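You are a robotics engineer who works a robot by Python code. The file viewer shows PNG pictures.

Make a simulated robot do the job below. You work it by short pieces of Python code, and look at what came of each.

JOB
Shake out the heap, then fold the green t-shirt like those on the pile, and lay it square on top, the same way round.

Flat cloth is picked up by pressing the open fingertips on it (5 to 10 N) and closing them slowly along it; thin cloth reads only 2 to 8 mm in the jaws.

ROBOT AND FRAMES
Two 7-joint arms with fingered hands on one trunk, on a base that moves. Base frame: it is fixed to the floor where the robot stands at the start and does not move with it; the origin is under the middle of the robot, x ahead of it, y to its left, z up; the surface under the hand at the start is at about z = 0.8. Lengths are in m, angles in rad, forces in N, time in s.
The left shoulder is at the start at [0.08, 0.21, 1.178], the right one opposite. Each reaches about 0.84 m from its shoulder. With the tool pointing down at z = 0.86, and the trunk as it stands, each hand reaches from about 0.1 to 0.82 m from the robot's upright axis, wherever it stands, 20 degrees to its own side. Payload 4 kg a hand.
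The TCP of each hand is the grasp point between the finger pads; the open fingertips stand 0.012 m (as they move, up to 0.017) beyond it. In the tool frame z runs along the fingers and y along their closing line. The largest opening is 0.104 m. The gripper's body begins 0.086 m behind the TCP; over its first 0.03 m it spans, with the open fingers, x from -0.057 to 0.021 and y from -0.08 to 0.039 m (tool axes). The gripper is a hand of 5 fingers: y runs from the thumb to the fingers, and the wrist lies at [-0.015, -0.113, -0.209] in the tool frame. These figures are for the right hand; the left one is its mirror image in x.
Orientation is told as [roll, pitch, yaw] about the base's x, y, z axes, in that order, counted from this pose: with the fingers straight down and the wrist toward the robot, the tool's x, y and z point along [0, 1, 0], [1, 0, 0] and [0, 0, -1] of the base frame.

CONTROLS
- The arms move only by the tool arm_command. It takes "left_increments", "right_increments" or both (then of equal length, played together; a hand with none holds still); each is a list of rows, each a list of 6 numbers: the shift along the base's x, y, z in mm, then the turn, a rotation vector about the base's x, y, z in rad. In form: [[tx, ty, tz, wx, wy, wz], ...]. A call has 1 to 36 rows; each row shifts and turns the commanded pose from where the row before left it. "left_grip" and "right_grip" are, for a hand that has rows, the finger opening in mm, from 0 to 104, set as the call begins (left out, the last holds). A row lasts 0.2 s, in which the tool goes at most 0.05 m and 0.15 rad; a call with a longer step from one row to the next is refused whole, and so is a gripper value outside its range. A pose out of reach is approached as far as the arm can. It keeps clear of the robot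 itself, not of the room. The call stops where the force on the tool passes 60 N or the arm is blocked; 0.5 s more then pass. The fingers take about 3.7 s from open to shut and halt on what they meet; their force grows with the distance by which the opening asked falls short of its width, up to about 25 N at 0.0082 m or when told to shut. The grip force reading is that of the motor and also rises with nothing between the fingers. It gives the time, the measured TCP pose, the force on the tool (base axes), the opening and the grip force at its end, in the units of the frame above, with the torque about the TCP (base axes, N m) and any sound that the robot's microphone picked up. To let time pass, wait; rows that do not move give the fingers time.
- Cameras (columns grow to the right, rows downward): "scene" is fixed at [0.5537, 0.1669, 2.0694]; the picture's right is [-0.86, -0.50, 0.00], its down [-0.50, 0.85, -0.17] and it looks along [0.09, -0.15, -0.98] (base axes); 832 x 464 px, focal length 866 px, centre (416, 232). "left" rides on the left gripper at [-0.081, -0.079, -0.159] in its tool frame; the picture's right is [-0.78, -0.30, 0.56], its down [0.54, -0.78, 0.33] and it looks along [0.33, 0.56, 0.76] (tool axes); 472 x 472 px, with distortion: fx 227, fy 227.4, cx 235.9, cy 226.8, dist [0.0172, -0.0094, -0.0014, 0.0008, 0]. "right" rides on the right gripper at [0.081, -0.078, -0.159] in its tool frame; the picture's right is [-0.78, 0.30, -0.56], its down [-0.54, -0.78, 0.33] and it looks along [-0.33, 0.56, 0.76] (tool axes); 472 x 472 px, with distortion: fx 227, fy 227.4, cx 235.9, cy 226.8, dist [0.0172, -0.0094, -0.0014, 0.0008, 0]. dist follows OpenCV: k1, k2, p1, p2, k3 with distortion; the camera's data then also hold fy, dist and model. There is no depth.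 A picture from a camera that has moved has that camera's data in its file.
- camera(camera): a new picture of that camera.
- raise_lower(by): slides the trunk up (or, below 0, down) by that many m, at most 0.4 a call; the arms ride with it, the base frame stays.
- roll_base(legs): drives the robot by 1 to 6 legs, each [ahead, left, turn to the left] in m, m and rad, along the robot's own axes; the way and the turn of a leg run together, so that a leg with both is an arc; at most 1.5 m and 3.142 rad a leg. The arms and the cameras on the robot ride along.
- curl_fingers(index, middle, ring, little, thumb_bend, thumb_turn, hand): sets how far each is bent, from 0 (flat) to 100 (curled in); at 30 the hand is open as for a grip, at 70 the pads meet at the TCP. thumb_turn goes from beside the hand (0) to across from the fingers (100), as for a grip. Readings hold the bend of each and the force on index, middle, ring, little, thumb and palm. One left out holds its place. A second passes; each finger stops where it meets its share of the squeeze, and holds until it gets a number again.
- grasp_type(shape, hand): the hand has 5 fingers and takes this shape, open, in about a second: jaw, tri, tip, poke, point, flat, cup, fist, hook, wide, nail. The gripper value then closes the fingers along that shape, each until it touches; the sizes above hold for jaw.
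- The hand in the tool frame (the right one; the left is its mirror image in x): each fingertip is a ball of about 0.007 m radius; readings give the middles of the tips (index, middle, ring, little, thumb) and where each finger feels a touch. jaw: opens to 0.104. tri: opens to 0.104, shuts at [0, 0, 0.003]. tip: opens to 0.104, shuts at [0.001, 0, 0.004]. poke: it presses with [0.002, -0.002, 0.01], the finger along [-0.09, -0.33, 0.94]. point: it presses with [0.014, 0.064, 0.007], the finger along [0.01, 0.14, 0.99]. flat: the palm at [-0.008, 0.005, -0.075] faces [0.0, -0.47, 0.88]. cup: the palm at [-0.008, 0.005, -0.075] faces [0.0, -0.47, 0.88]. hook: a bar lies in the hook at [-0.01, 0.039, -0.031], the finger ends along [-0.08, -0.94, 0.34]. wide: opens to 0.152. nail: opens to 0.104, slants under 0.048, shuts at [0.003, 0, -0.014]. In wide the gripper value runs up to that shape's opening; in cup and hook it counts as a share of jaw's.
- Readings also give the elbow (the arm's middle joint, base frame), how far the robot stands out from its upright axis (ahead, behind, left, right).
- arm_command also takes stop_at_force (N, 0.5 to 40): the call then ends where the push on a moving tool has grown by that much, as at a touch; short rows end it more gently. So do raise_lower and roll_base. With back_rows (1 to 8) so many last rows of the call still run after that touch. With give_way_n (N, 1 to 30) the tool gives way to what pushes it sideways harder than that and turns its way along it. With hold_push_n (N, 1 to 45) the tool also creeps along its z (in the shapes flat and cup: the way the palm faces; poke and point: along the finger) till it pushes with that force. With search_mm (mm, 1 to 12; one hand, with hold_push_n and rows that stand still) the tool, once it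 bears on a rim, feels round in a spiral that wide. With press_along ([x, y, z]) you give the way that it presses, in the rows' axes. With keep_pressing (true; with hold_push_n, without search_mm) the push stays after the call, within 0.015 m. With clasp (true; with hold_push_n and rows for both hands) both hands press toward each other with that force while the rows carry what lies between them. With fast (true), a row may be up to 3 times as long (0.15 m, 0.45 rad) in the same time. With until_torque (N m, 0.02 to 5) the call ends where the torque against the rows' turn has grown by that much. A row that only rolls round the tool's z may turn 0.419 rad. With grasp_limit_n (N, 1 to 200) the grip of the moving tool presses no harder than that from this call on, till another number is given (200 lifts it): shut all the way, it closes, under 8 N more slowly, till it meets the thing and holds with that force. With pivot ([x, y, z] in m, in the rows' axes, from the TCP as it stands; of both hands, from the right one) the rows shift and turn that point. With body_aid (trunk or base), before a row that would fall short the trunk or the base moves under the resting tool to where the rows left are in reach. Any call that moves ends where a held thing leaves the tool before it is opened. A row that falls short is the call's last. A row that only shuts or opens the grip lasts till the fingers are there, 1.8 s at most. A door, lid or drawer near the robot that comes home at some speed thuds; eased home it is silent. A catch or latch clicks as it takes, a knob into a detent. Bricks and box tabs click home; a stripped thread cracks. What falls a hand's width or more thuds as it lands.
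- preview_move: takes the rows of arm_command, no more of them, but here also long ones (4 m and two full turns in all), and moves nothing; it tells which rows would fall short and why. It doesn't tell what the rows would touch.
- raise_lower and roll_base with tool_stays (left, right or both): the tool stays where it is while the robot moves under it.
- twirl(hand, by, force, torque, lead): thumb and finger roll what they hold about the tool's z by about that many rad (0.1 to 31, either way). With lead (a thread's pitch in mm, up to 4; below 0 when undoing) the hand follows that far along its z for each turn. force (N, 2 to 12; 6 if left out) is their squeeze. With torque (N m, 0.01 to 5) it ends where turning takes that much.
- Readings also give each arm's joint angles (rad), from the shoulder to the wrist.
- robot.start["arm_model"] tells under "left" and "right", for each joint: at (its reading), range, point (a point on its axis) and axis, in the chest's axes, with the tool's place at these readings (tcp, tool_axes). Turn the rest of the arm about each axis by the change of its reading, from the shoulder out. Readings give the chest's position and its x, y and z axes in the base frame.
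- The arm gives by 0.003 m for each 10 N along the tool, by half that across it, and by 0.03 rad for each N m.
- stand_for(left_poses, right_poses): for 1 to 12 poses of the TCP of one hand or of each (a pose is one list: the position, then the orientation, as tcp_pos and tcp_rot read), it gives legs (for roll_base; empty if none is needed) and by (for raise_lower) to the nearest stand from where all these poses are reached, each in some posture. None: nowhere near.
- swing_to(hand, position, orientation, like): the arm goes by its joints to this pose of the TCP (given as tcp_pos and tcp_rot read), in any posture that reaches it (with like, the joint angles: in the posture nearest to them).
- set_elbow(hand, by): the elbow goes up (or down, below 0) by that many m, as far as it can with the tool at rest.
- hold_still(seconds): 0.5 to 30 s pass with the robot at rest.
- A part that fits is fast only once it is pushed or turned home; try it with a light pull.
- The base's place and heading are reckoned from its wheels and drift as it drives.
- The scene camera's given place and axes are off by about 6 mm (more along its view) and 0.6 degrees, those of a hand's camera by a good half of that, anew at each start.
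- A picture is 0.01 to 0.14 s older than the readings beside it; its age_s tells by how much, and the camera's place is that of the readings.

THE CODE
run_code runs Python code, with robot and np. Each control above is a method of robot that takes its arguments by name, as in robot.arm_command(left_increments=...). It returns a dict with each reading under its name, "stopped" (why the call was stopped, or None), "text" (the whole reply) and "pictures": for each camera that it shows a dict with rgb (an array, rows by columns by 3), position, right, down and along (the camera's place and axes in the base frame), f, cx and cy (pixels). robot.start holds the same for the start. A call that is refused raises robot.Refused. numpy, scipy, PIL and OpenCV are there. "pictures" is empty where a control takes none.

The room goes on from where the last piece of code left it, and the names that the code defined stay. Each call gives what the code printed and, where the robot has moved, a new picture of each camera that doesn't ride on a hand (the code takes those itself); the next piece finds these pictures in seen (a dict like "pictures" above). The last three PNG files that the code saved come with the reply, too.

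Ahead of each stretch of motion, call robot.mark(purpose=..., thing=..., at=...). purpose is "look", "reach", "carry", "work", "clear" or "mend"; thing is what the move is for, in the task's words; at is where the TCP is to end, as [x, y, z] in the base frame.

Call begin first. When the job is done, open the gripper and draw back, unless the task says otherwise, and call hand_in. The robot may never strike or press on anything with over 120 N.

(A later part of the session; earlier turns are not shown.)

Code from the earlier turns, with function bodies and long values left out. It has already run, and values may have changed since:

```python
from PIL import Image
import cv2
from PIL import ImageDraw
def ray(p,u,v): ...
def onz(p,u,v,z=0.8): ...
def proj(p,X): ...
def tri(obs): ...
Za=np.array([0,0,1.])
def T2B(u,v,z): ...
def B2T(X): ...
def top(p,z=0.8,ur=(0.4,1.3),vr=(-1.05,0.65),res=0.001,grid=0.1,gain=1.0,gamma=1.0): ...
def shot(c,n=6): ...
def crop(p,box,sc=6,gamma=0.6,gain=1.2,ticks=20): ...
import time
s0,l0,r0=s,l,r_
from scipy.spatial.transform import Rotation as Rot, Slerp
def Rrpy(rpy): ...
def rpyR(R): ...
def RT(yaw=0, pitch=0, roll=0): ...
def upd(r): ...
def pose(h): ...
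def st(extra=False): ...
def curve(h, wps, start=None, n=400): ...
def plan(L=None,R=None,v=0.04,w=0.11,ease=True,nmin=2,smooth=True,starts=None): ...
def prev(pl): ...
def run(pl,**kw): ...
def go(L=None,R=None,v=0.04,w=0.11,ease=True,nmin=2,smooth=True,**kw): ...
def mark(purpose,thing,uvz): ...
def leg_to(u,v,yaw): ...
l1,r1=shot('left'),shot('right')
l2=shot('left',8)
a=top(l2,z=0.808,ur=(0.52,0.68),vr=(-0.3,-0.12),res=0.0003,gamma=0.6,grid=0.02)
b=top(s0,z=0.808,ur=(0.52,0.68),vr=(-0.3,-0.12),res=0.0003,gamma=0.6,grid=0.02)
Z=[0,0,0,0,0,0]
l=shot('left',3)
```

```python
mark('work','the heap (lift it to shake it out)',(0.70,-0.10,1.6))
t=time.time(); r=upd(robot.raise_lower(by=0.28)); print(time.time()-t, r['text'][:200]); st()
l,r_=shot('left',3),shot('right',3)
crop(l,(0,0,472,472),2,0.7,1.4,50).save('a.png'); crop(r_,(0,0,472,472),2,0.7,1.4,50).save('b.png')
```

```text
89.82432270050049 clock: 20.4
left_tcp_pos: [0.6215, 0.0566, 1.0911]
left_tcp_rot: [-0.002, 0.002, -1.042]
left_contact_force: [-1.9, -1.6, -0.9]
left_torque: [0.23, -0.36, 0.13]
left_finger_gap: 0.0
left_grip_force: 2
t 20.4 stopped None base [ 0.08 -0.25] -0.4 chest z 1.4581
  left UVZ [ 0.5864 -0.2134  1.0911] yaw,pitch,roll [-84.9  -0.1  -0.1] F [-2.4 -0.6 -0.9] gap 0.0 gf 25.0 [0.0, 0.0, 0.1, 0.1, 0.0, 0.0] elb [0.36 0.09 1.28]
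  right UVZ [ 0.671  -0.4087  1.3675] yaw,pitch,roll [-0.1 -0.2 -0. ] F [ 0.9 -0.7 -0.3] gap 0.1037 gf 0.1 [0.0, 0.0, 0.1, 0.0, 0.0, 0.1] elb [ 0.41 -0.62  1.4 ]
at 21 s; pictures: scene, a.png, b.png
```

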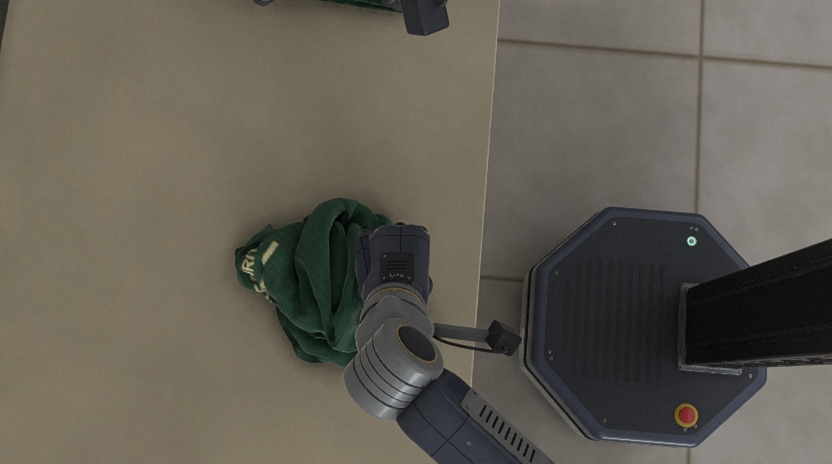

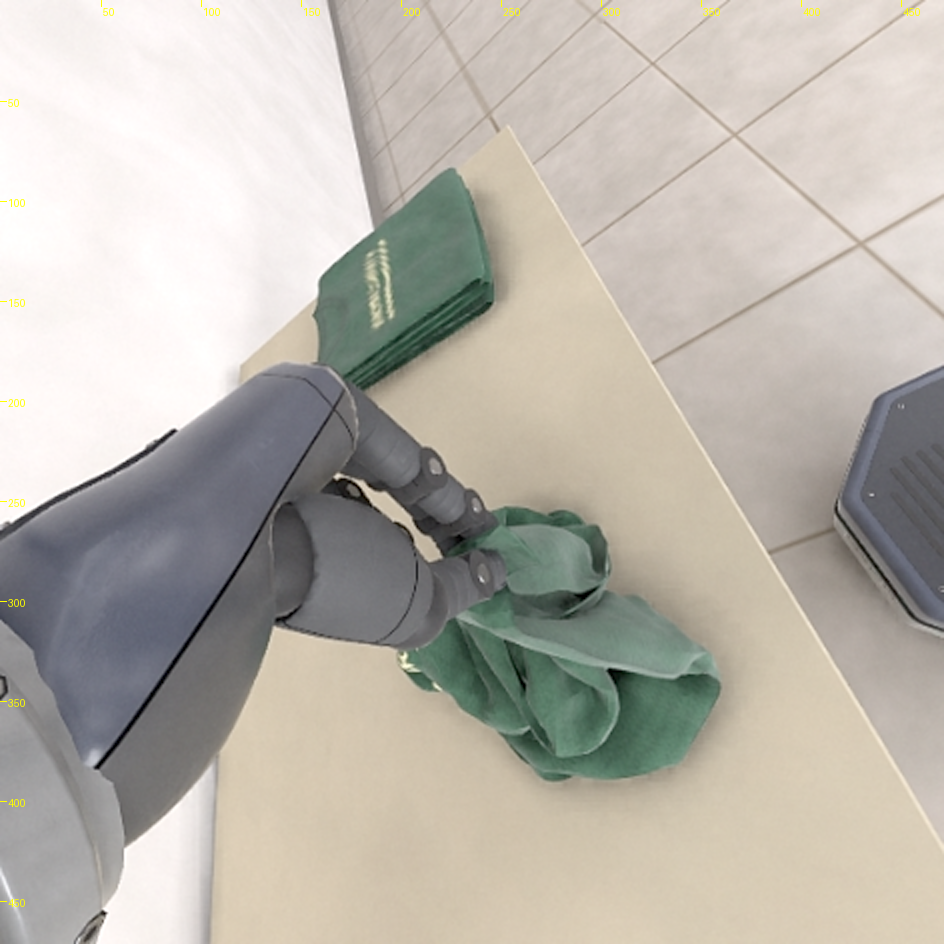

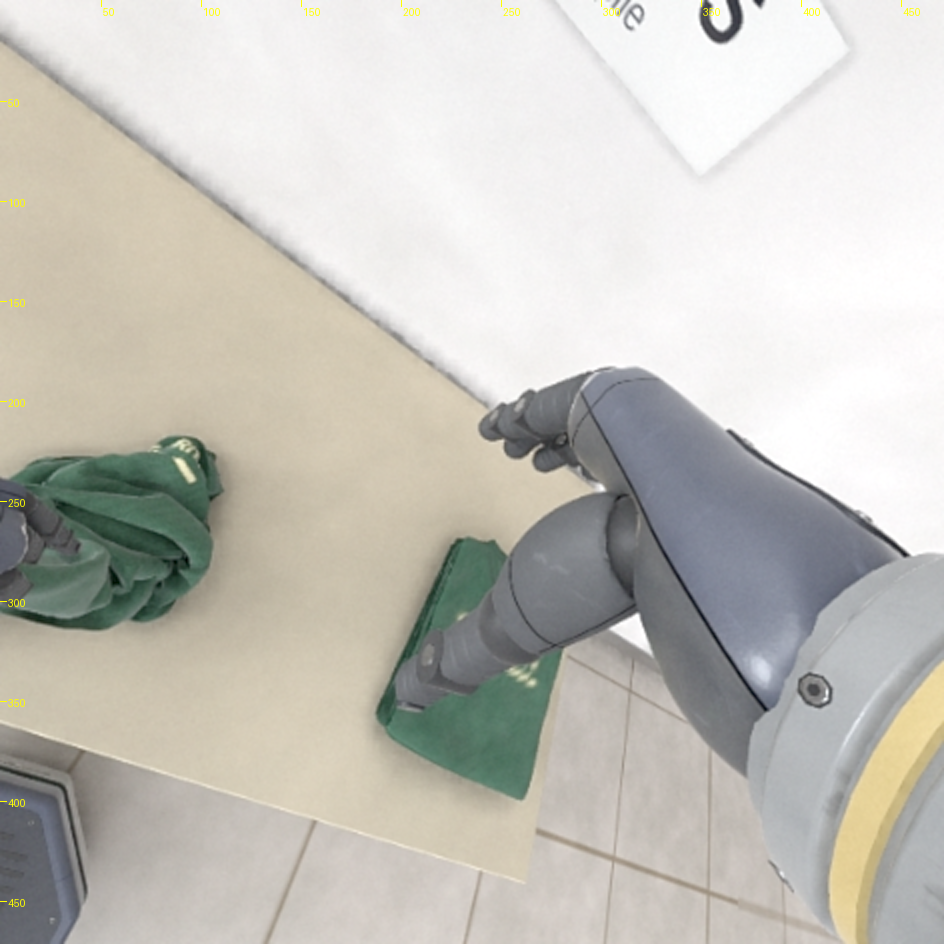

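```python
l3,r3=shot('left',6),shot('right',6)
CAM={}
for h,p in(('left',l3),('right',r3)):
    t,R=pose(h); CAM[h]={k:R.T@(np.array(p[k])-(t if k=='position' else 0)) for k in('position','right','down','along')}
def vcam(h,uvz,R):
    p=dict(l3); t=T2B(*uvz)
    for k in CAM[h]: p[k]=R@CAM[h][k]+(t if k=='position' else 0)
    return p
for yaw,pit in((60,30),(60,45),(70,50),(50,50)):
    vc=vcam('right',(0.56,-0.50,1.15),RT(yaw,pit))
    print(yaw,pit,np.round(B2T(vc['position']),2),[np.round(proj(vc,T2B(0.68,-0.12,z))).tolist() for z in(1.66,1.4,1.2,1.0,0.82)])
pl=plan(L=[((0.66,-0.17,1.35),RT(-70,25)),((0.68,-0.12,1.68),RT(-50,70))],R=[((0.62,-0.50,1.28),RT(25,20)),((0.56,-0.50,1.15),RT(60,45))])
prev(pl)
```

```text
60 30 [ 0.42 -0.59  1.25] [[-10000.0, -10000.0], [281.0, 11.0], [214.0, 111.0], [165.0, 183.0], [132.0, 232.0]]
60 45 [ 0.41 -0.6   1.21] [[321.0, -46.0], [241.0, 72.0], [187.0, 150.0], [140.0, 220.0], [101.0, 277.0]]
70 50 [ 0.43 -0.63  1.19] [[318.0, 15.0], [251.0, 111.0], [203.0, 181.0], [157.0, 246.0], [117.0, 303.0]]
50 50 [ 0.39 -0.58  1.19] [[282.0, -51.0], [206.0, 61.0], [152.0, 143.0], [100.0, 219.0], [56.0, 285.0]]
PREVIEW every row is in reach
left fingertips at the last pose, as now bent (base frame): [[0.667, 0.173, 1.682], [0.673, 0.186, 1.681], [0.674, 0.206, 1.68], [0.685, 0.219, 1.722], [0.663, 0.18, 1.668]]
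right fingertips at the last pose, as now bent (base frame): [[0.715, -0.171, 1.19], [0.732, -0.171, 1.19], [0.749, -0.175, 1.193], [0.763, -0.191, 1.205], [0.714, -0.255, 1.108]]
at 21 s; pictures: scene
```

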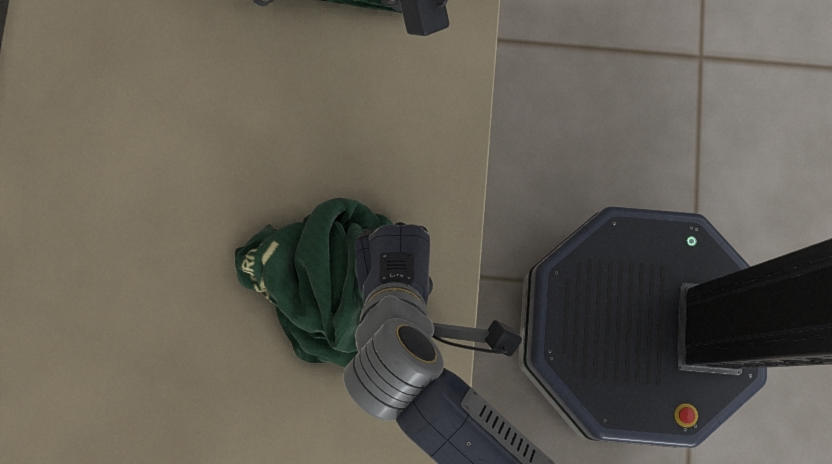

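```python
pl=plan(L=[((0.66,-0.17,1.35),RT(-70,25)),((0.68,-0.12,1.68),RT(-50,70))],R=[((0.62,-0.50,1.28),RT(25,20)),((0.56,-0.50,1.17),RT(62,52))])
run(pl); st()
l,r_=shot('left',3),shot('right',4)
crop(l,(0,0,472,472),2,0.7,1.4,50).save('a.png'); crop(r_,(0,0,472,472),2,0.7,1.4,50).save('b.png')
```

```text
rows 17 wall 70.8 | 
t 25.6 stopped None base [ 0.08 -0.25] -0.4 chest z 1.4578
  left UVZ [ 0.679  -0.1203  1.6801] yaw,pitch,roll [-49.9  69.9  -0. ] F [-0.8 -1.3 -2.5] gap 0.0 gf 24.7 [0.1, 0.0, 0.0, 0.1, 0.0, 0.0] elb [0.39 0.14 1.39]
  right UVZ [ 0.5582 -0.4995  1.1717] yaw,pitch,roll [62.  52.1  0.1] F [ 3.3 -0.2  0.9] gap 0.1037 gf 0.1 [0.0, 0.0, 0.0, 0.0, 0.1, 0.0] elb [ 0.18 -0.6   1.19]
at 27 s; pictures: scene, a.png, b.png
```

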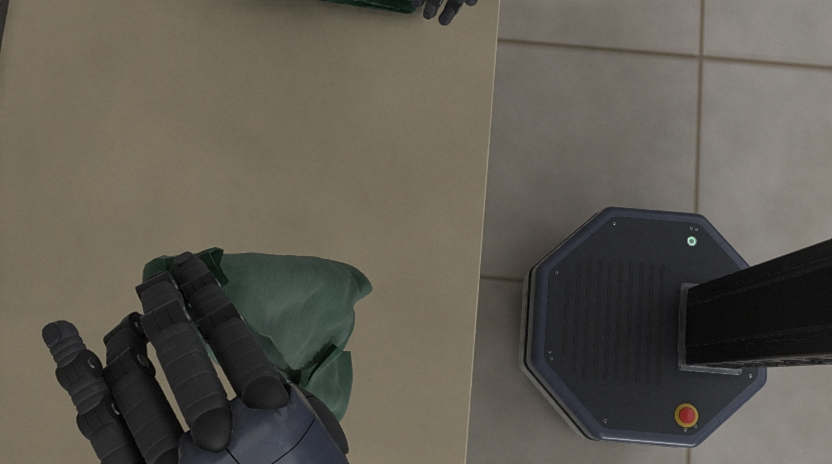

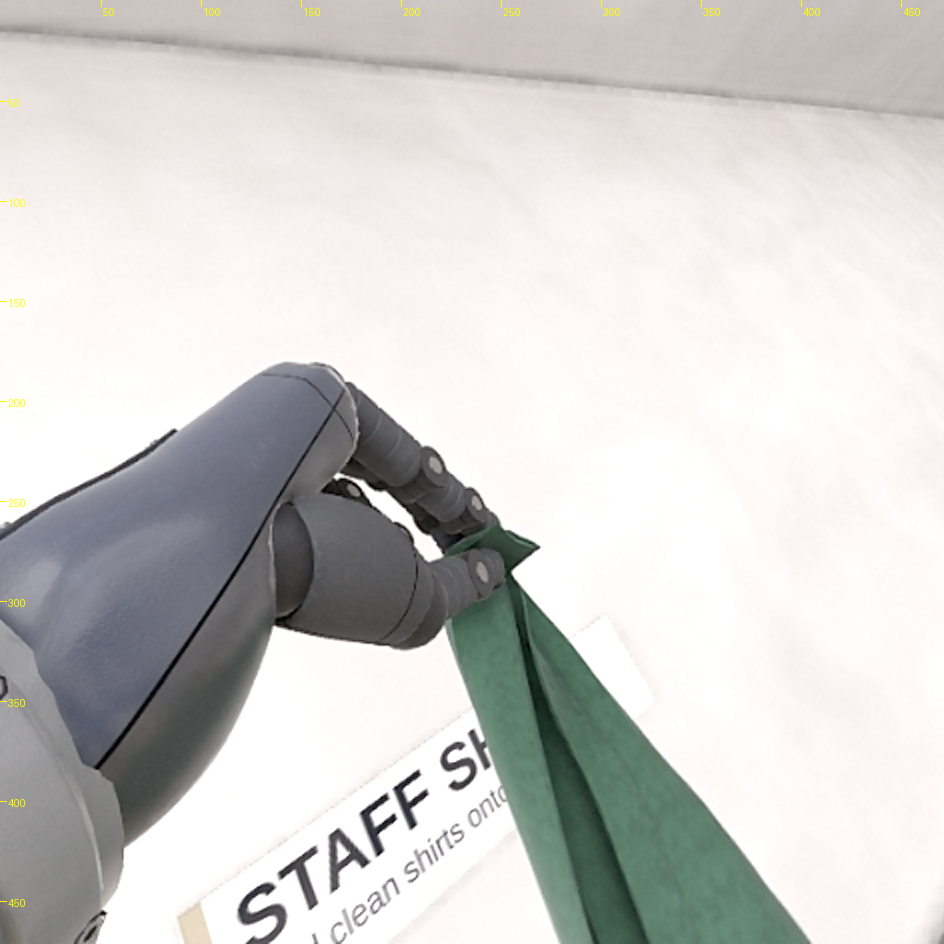

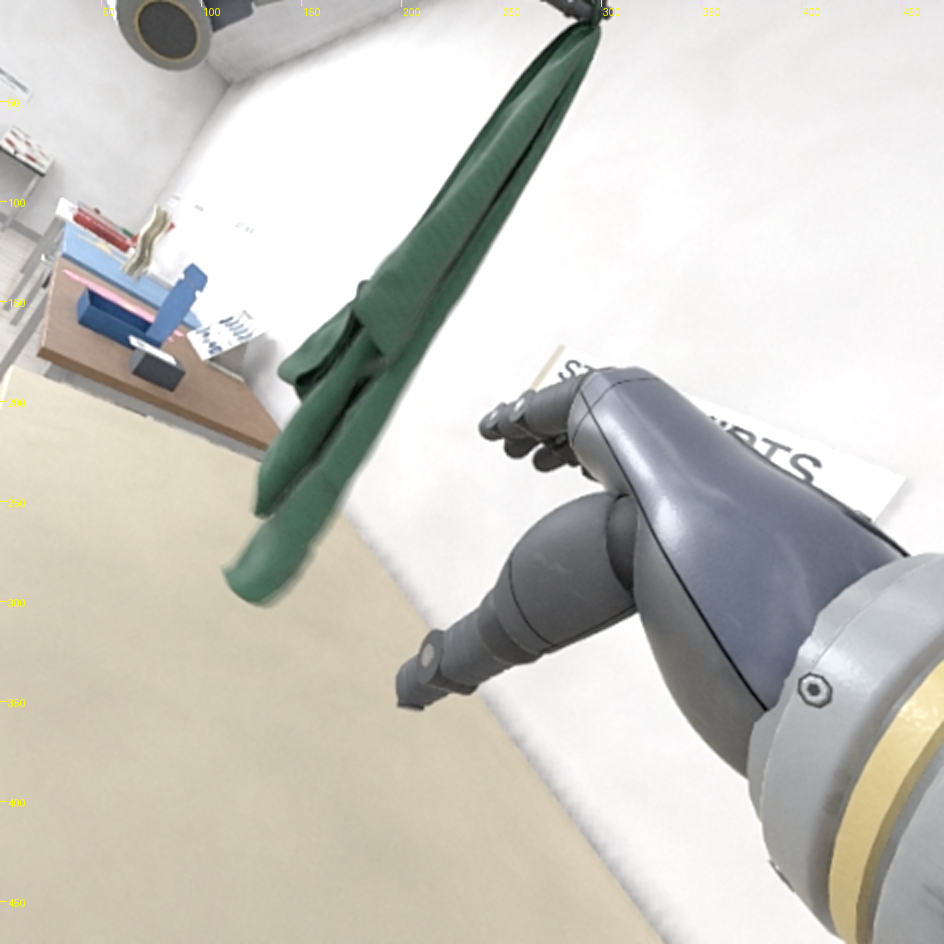

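```python
def side(p,c,zr=(0.8,1.72),wr=0.25,res=0.0009,gamma=0.7,gain=1.6,grid=0.1):
    c=T2B(c[0],c[1],0); d=c-np.array(p['position']); d[2]=0; d/=np.linalg.norm(d); rt=np.cross(d,Za)
    zs=np.arange(zr[1],zr[0],-res); ws=np.arange(-wr,wr,res)
    ZZ,WW=np.meshgrid(zs,ws,indexing='ij'); X=c+WW[...,None]*rt+ZZ[...,None]*Za
    uv=proj(p,X).astype(np.float32)
    im=cv2.remap(p.get('f32',p['rgb']).astype(np.float32),uv[...,0],uv[...,1],cv2.INTER_CUBIC)
    im=Image.fromarray((255*np.clip(gain*np.clip(im/255.,0,1)**gamma,0,1)).astype(np.uint8)); dr=ImageDraw.Draw(im,'RGBA')
    for z in np.arange(np.ceil(zr[0]/grid)*grid,zr[1],grid):
        y=(zr[1]-z)/res; dr.line([(0,y),(im.width,y)],fill=(255,0,0,40)); dr.text((2,y),f'{z:.2f}',fill=(255,0,0,255))
    for w in np.arange(np.ceil(-wr/grid)*grid,wr,grid):
        x=(w+wr)/res; dr.line([(x,0),(x,im.height)],fill=(255,0,0,40)); dr.text((x+2,2),f'{w:.2f}',fill=(255,0,0,255))
    return im
t=time.time(); r_=shot('right',1); ra=shot('right',1); print(time.time()-t)
Image.fromarray(np.hstack([side(r_,(0.68,-0.12),gain=1.9),side(ra,(0.68,-0.12),gain=1.9)])).save('a.png')
sa=shot('scene',1); crop(sa,(120,220,400,464),4,0.7,1.7).save('b.png')
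```

```text
27.743598699569702
at 30 s; pictures: a.png, b.png
```

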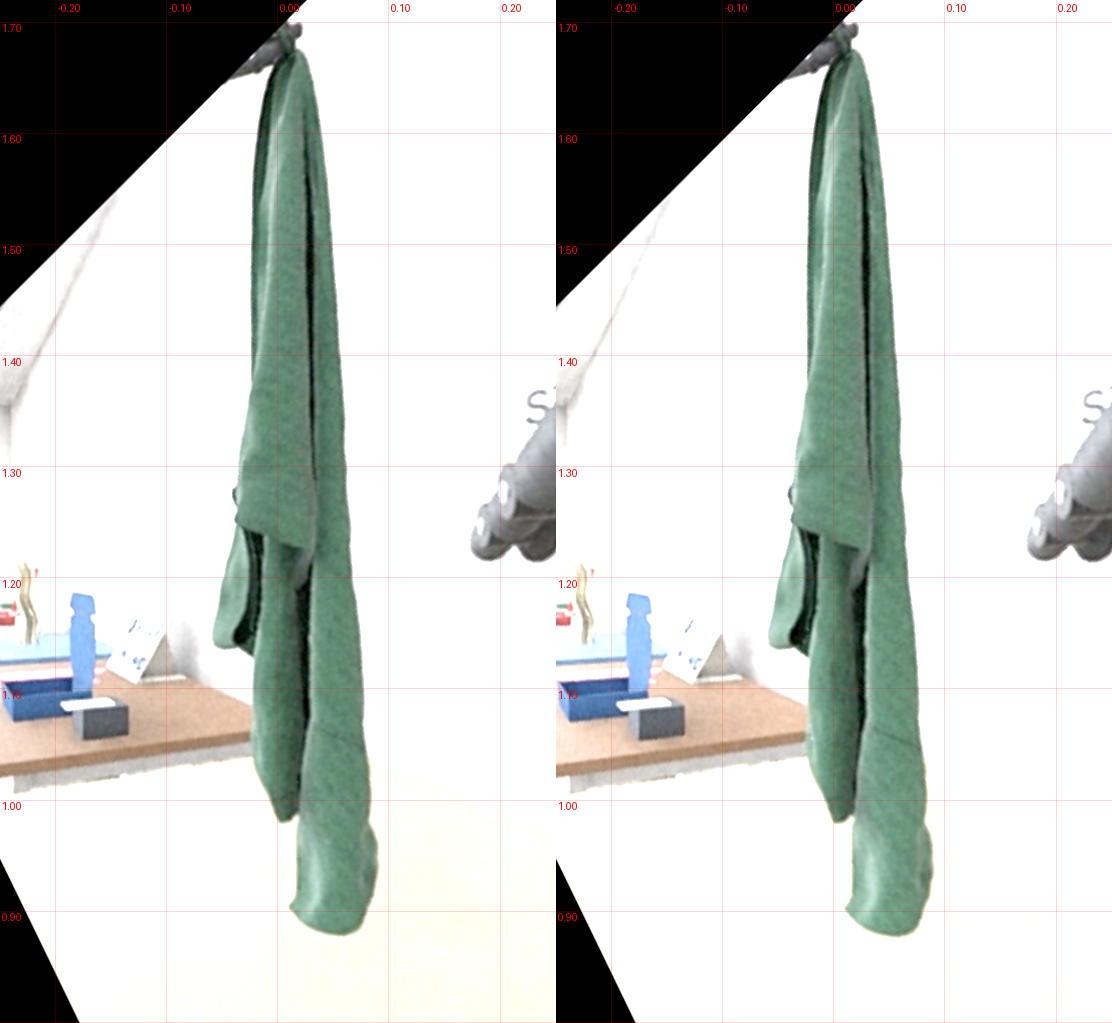

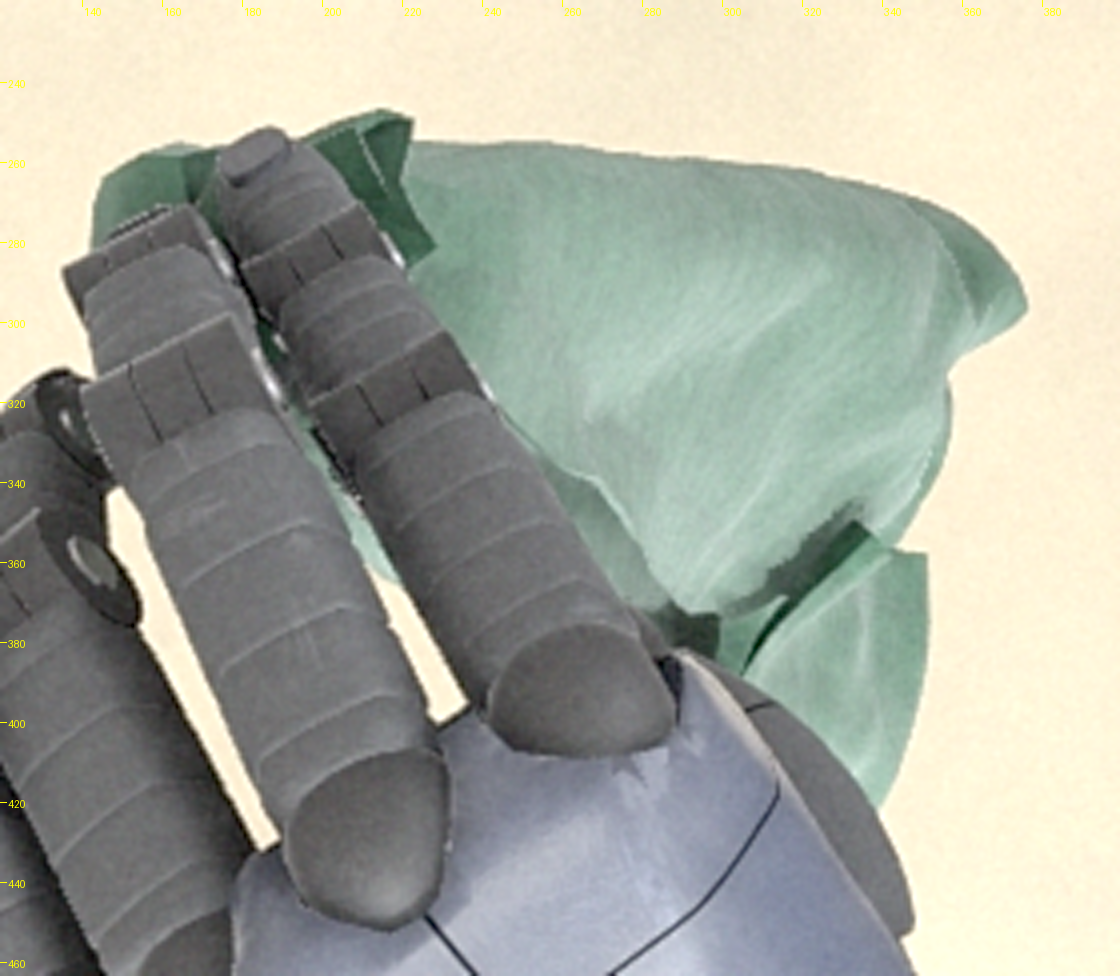

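```python
t=time.time(); r4=shot('right',8); print(time.time()-t)
side(r4,(0.68,-0.12),zr=(0.85,1.4),wr=0.13,res=0.00045,gain=2.3,gamma=0.9,grid=0.05).save('a.png')
side(r4,(0.68,-0.12),zr=(1.25,1.72),wr=0.1,res=0.0004,gain=2.3,gamma=0.9,grid=0.05).save('b.png')
l4=shot('left',5); crop(l4,(200,240,440,472),4,0.9,2.0).save('c.png'); s4=shot('scene',3); print(time.time()-t)
```

```text
8.518655061721802
12.366671323776245
at 31 s; pictures: a.png, b.png, c.png
```

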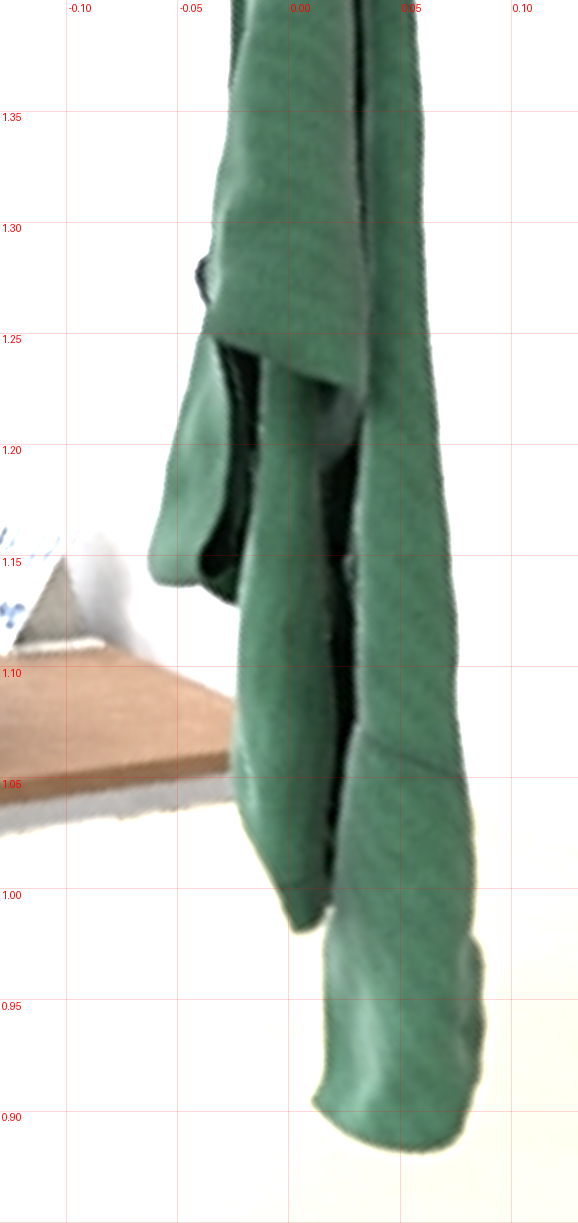

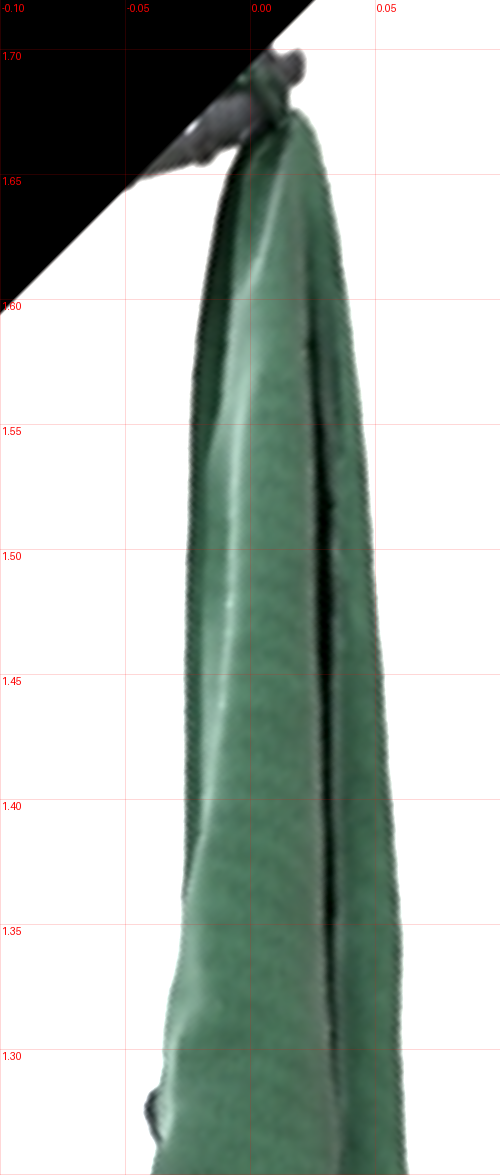

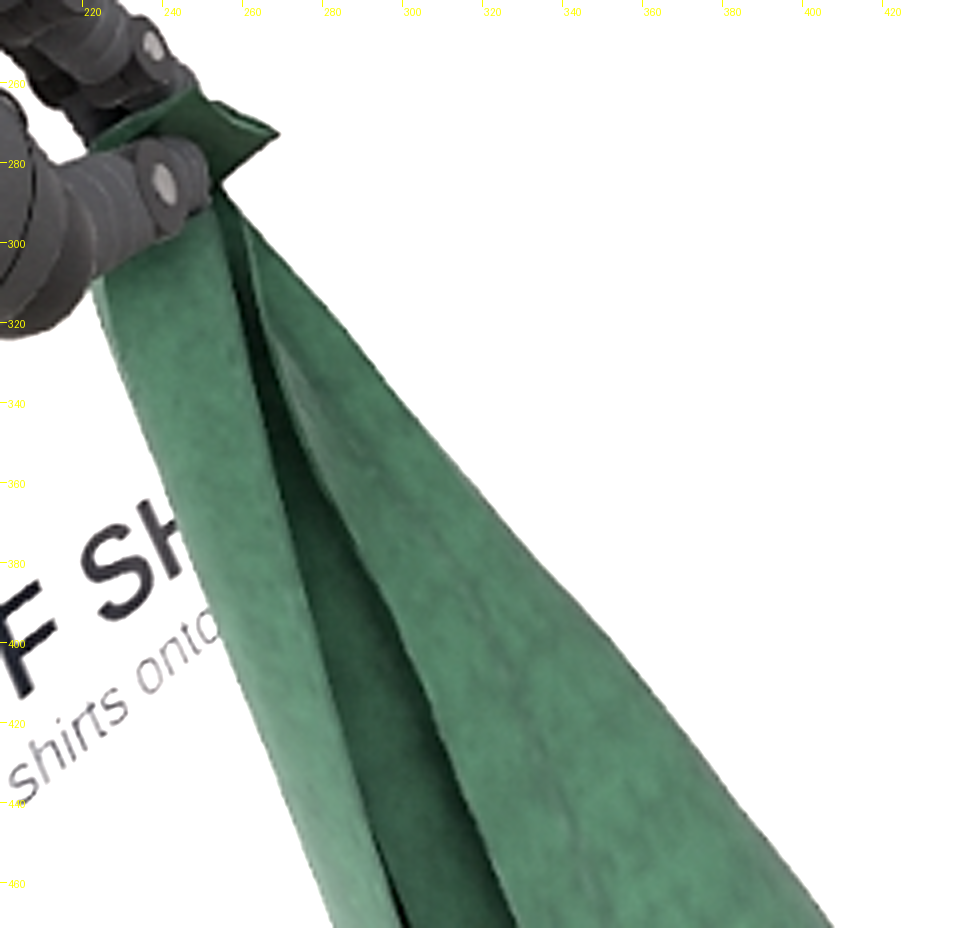

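```python
def sidepix(p,c,w,z):
    c=T2B(c[0],c[1],0); d=c-np.array(p['position']); d[2]=0; d/=np.linalg.norm(d); rt=np.cross(d,Za)
    return proj(p,c+w*rt+z*Za)
s4=shot('scene',6)
for nm,(w,z),(u,v) in[('corner',(-0.037,1.25),(376,297)),('sleeve1',(-0.063,1.14),(351,358)),('sleeve2',(0.085,0.92),(143,270))]:
    q=sidepix(r4,(0.68,-0.12),w,z); X,e=tri([(r4,*q),(s4,u,v)]); print(nm,np.round(B2T(X),3),e)
im=crop(s4,(120,220,400,464),4,0.9,2.0); d=ImageDraw.Draw(im)
for (w,z),col in[((-0.037,1.25),'red'),((0.033,1.222),'blue'),((-0.063,1.14),'orange'),((-0.041,1.275),'magenta')]:
    o,dd=ray(r4,*sidepix(r4,(0.68,-0.12),w,z))
    pts=[proj(s4,o+dd*t) for t in np.arange(0.4,0.66,0.02)]
    for t,q in zip(np.arange(0.4,0.66,0.02),pts):
        x,y=(q[0]-120+.5)*4,(q[1]-220+.5)*4; d.ellipse([x-2,y-2,x+2,y+2],fill=col)
im.save('a.png')
top(s4,z=1.25,ur=(0.52,0.8),vr=(-0.25,0.02),res=0.0003,gamma=0.6,grid=0.02).save('b.png')
```

```text
corner [ 0.618 -0.163  1.245] [array([-0.3, -0.2]), array([-0.7, -0.4])]
sleeve1 [ 0.632 -0.102  1.142] [array([5. , 2.7]), array([9.7, 5. ])]
sleeve2 [ 0.863 -0.159  0.923] [array([33.1,  4.8]), array([59.4, 37.7])]
at 31 s; pictures: a.png, b.png
```

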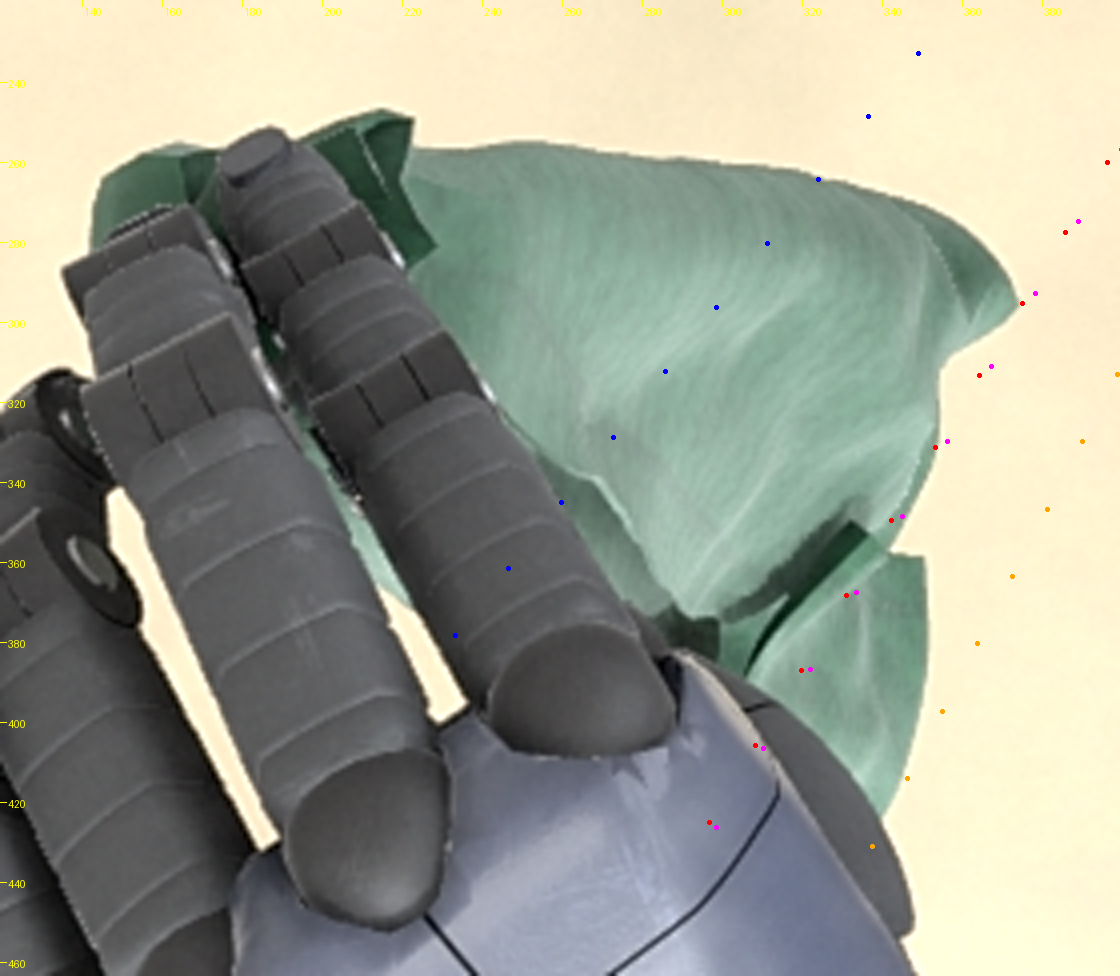

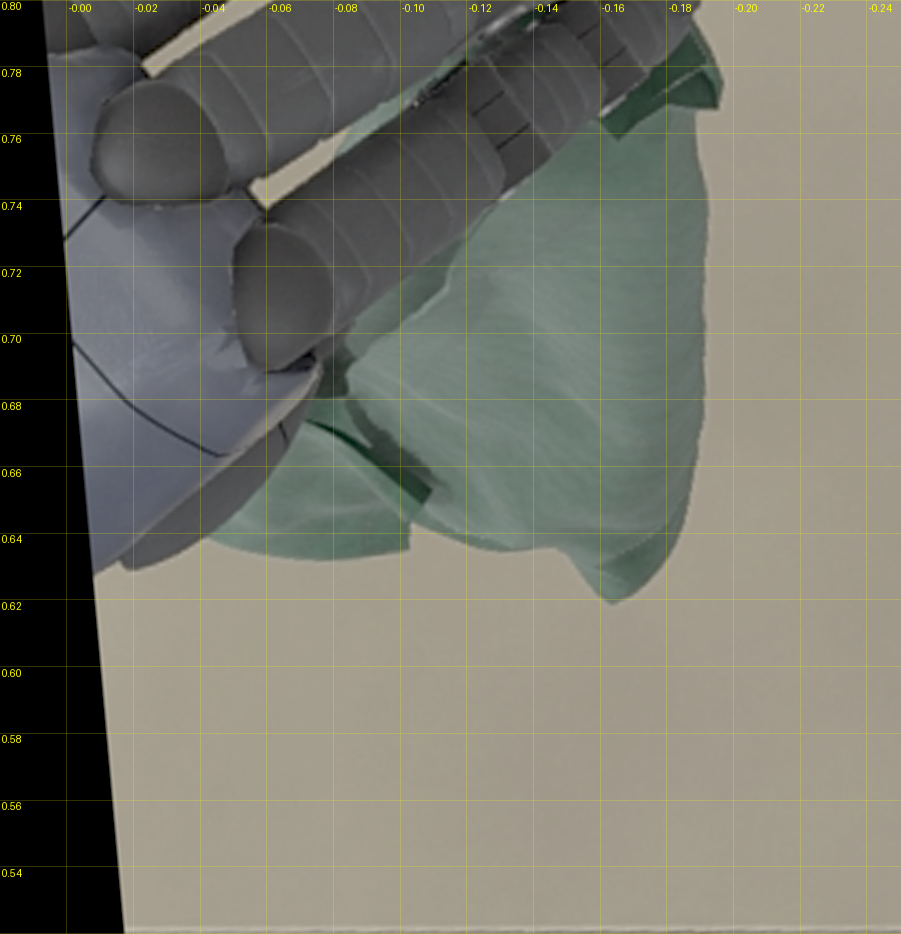

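```python
def RZY(z,y):
    z=T2B(*z); z=z/np.linalg.norm(z); y=T2B(*y); y=y-z*(y@z); y/=np.linalg.norm(y)
    return np.c_[np.cross(y,z),y,z]
def HS(yaw,down=0,spin=0):
    # sideways hand (right): fingers along yaw, tilted down; thumb left
    a,b=np.radians([yaw,down]); R=RZY((np.cos(a)*np.cos(b),np.sin(a)*np.cos(b),-np.sin(b)),(np.sin(a),-np.cos(a),0))
    return R@Rot.from_euler('z',np.radians(spin)).as_matrix()
Rg=HS(40,15)
vc=vcam('right',(0.52,-0.26,1.27),Rg)
print(np.round(B2T(vc['position']),3),[np.round(proj(vc,T2B(*x))).tolist() for x in[(0.62,-0.163,1.245),(0.65,-0.11,1.27),(0.68,-0.19,1.22),(0.63,-0.1,1.14),(0.66,-0.13,1.4)]])
pl=plan(R=[((0.52,-0.26,1.27),Rg)]); prev(pl)
prev(plan(R=[((0.52,-0.26,1.27),Rg),((0.64,-0.16,1.25),Rg)]))
```

```text
[ 0.368 -0.285  1.389] [[163.0, 292.0], [118.0, 299.0], [184.0, 264.0], [186.0, 348.0], [24.0, 225.0]]
PREVIEW right hand would fall short: row 15, 16, 17, 18 (row 15: the arm would meet the robot's body; short by 0.016 m and 0.105 rad; another posture of the arm reaches the last pose; with body_aid the robot looks for a place from which the rows are in reach)
right fingertips at the last pose, as now bent (base frame): [[0.636, -0.035, 1.275], [0.635, -0.038, 1.258], [0.632, -0.046, 1.243], [0.621, -0.065, 1.233], [0.529, 0.012, 1.269]]
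PREVIEW right hand would fall short: row 14, 15, 16, 17, 18 (row 14: the arm would meet the robot's body; short by 0.007 m and 0.035 rad; another posture of the arm reaches the last pose; with body_aid the robot looks for a place from which the rows are in reach)
right fingertips at the last pose, as now bent (base frame): [[0.701, 0.107, 1.254], [0.701, 0.104, 1.238], [0.697, 0.096, 1.222], [0.686, 0.077, 1.213], [0.594, 0.154, 1.249]]
at 31 s; pictures: scene
```

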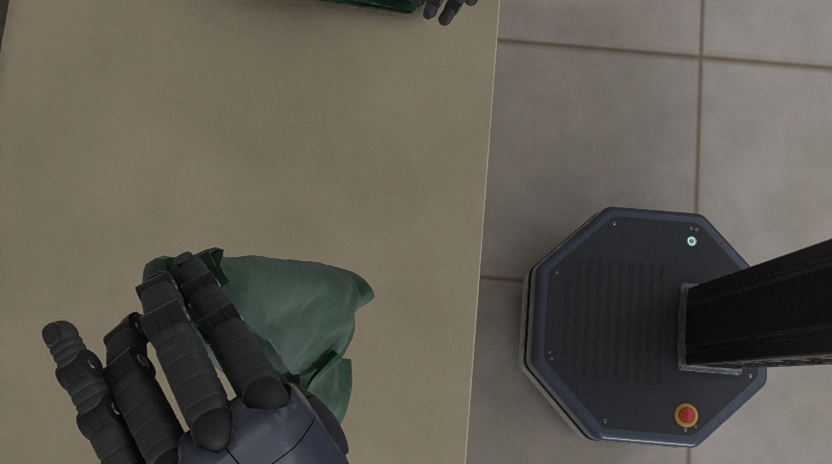

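```python
for yaw,dn,sp in[(70,15,0),(70,15,20),(70,15,-20),(60,15,0)]:
    Rg=HS(yaw,dn,sp); print(yaw,dn,sp,np.round(B2T(Rg[:,1]),2))
    r=robot.preview_move(**plan(L=[((0.69,-0.12,1.68),RT(-10,70)),((0.69,-0.12,1.68),RT(-10,70))],R=[((0.62,-0.33,1.27),Rg),((0.685,-0.18,1.25),Rg)])); print(r['text'].split('fingertips')[0])
```

```text
70 15 0 [ 0.94 -0.34 -0.  ]
every row is in reach
left 
70 15 20 [ 0.85 -0.4  -0.33]
every row is in reach
left 
70 15 -20 [ 0.91 -0.24  0.33]
every row is in reach
left 
60 15 0 [ 0.87 -0.5  -0.  ]
every row is in reach
left
at 31 s; pictures: scene
```

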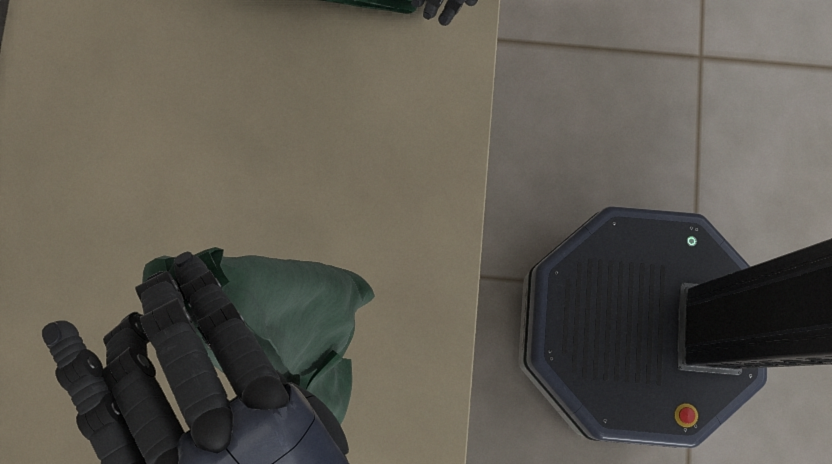

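```python
Rg=HS(65,15,0)
mark('reach','the other hem corner of the green t-shirt',(0.68,-0.18,1.25))
go(L=[((0.68,-0.12,1.68),RT(-5,70))],R=[((0.61,-0.33,1.26),Rg)],right_grip=70); st()
r_=shot('right',1); crop(r_,(0,0,472,472),2,0.7,1.4,50).save('a.png')
```

```text
rows 17 wall 43.5 | 
t 34.9 stopped None base [ 0.08 -0.25] -0.4 chest z 1.4588
  left UVZ [ 0.6797 -0.1197  1.6805] yaw,pitch,roll [-5.4 70.1  0.4] F [ 1.4 -0.5 -2.2] gap 0.0 gf 24.8 [0.0, 0.1, 0.1, 0.1, 0.0, 0.1] elb [0.41 0.12 1.42]
  right UVZ [ 0.6106 -0.33    1.2593] yaw,pitch,roll [-25.1   0.2  75. ] F [2.2 0.3 1. ] gap 0.07 gf 0.1 [0.0, 0.0, 0.0, 0.0, 0.1, 0.1] elb [ 0.15 -0.49  1.16]
at 35 s; pictures: scene, a.png
```

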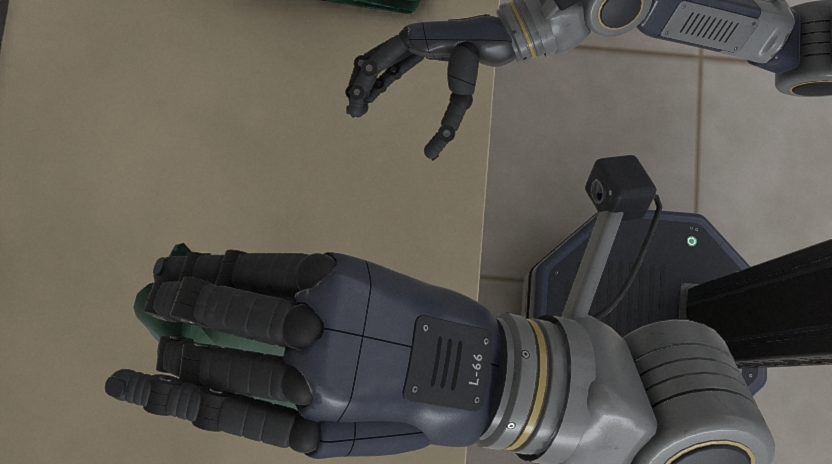

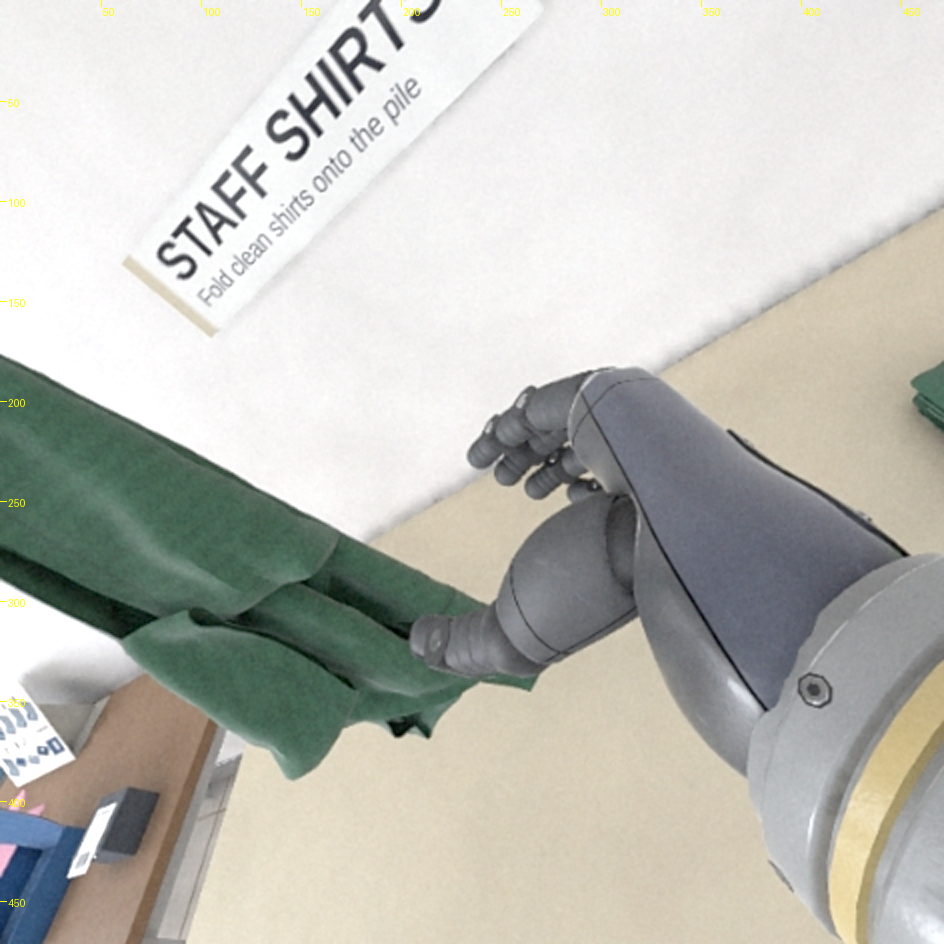

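```python
t=time.time(); r5=shot('right',2); r5=shot('right',6); print(time.time()-t)
print(np.round(B2T(r5['position']),3))
side(r5,(0.67,-0.14),zr=(0.9,1.45),wr=0.16,res=0.00045,gain=2.3,gamma=0.9,grid=0.05).save('a.png')
crop(r5,(20,200,230,400),5,0.9,2.3).save('b.png')
l5=shot('left',3); crop(l5,(0,0,472,472),2,0.8,1.5,50).save('c.png')
```

```text
2.724266290664673
[ 0.484 -0.417  1.378]
at 35 s; pictures: a.png, b.png, c.png
```

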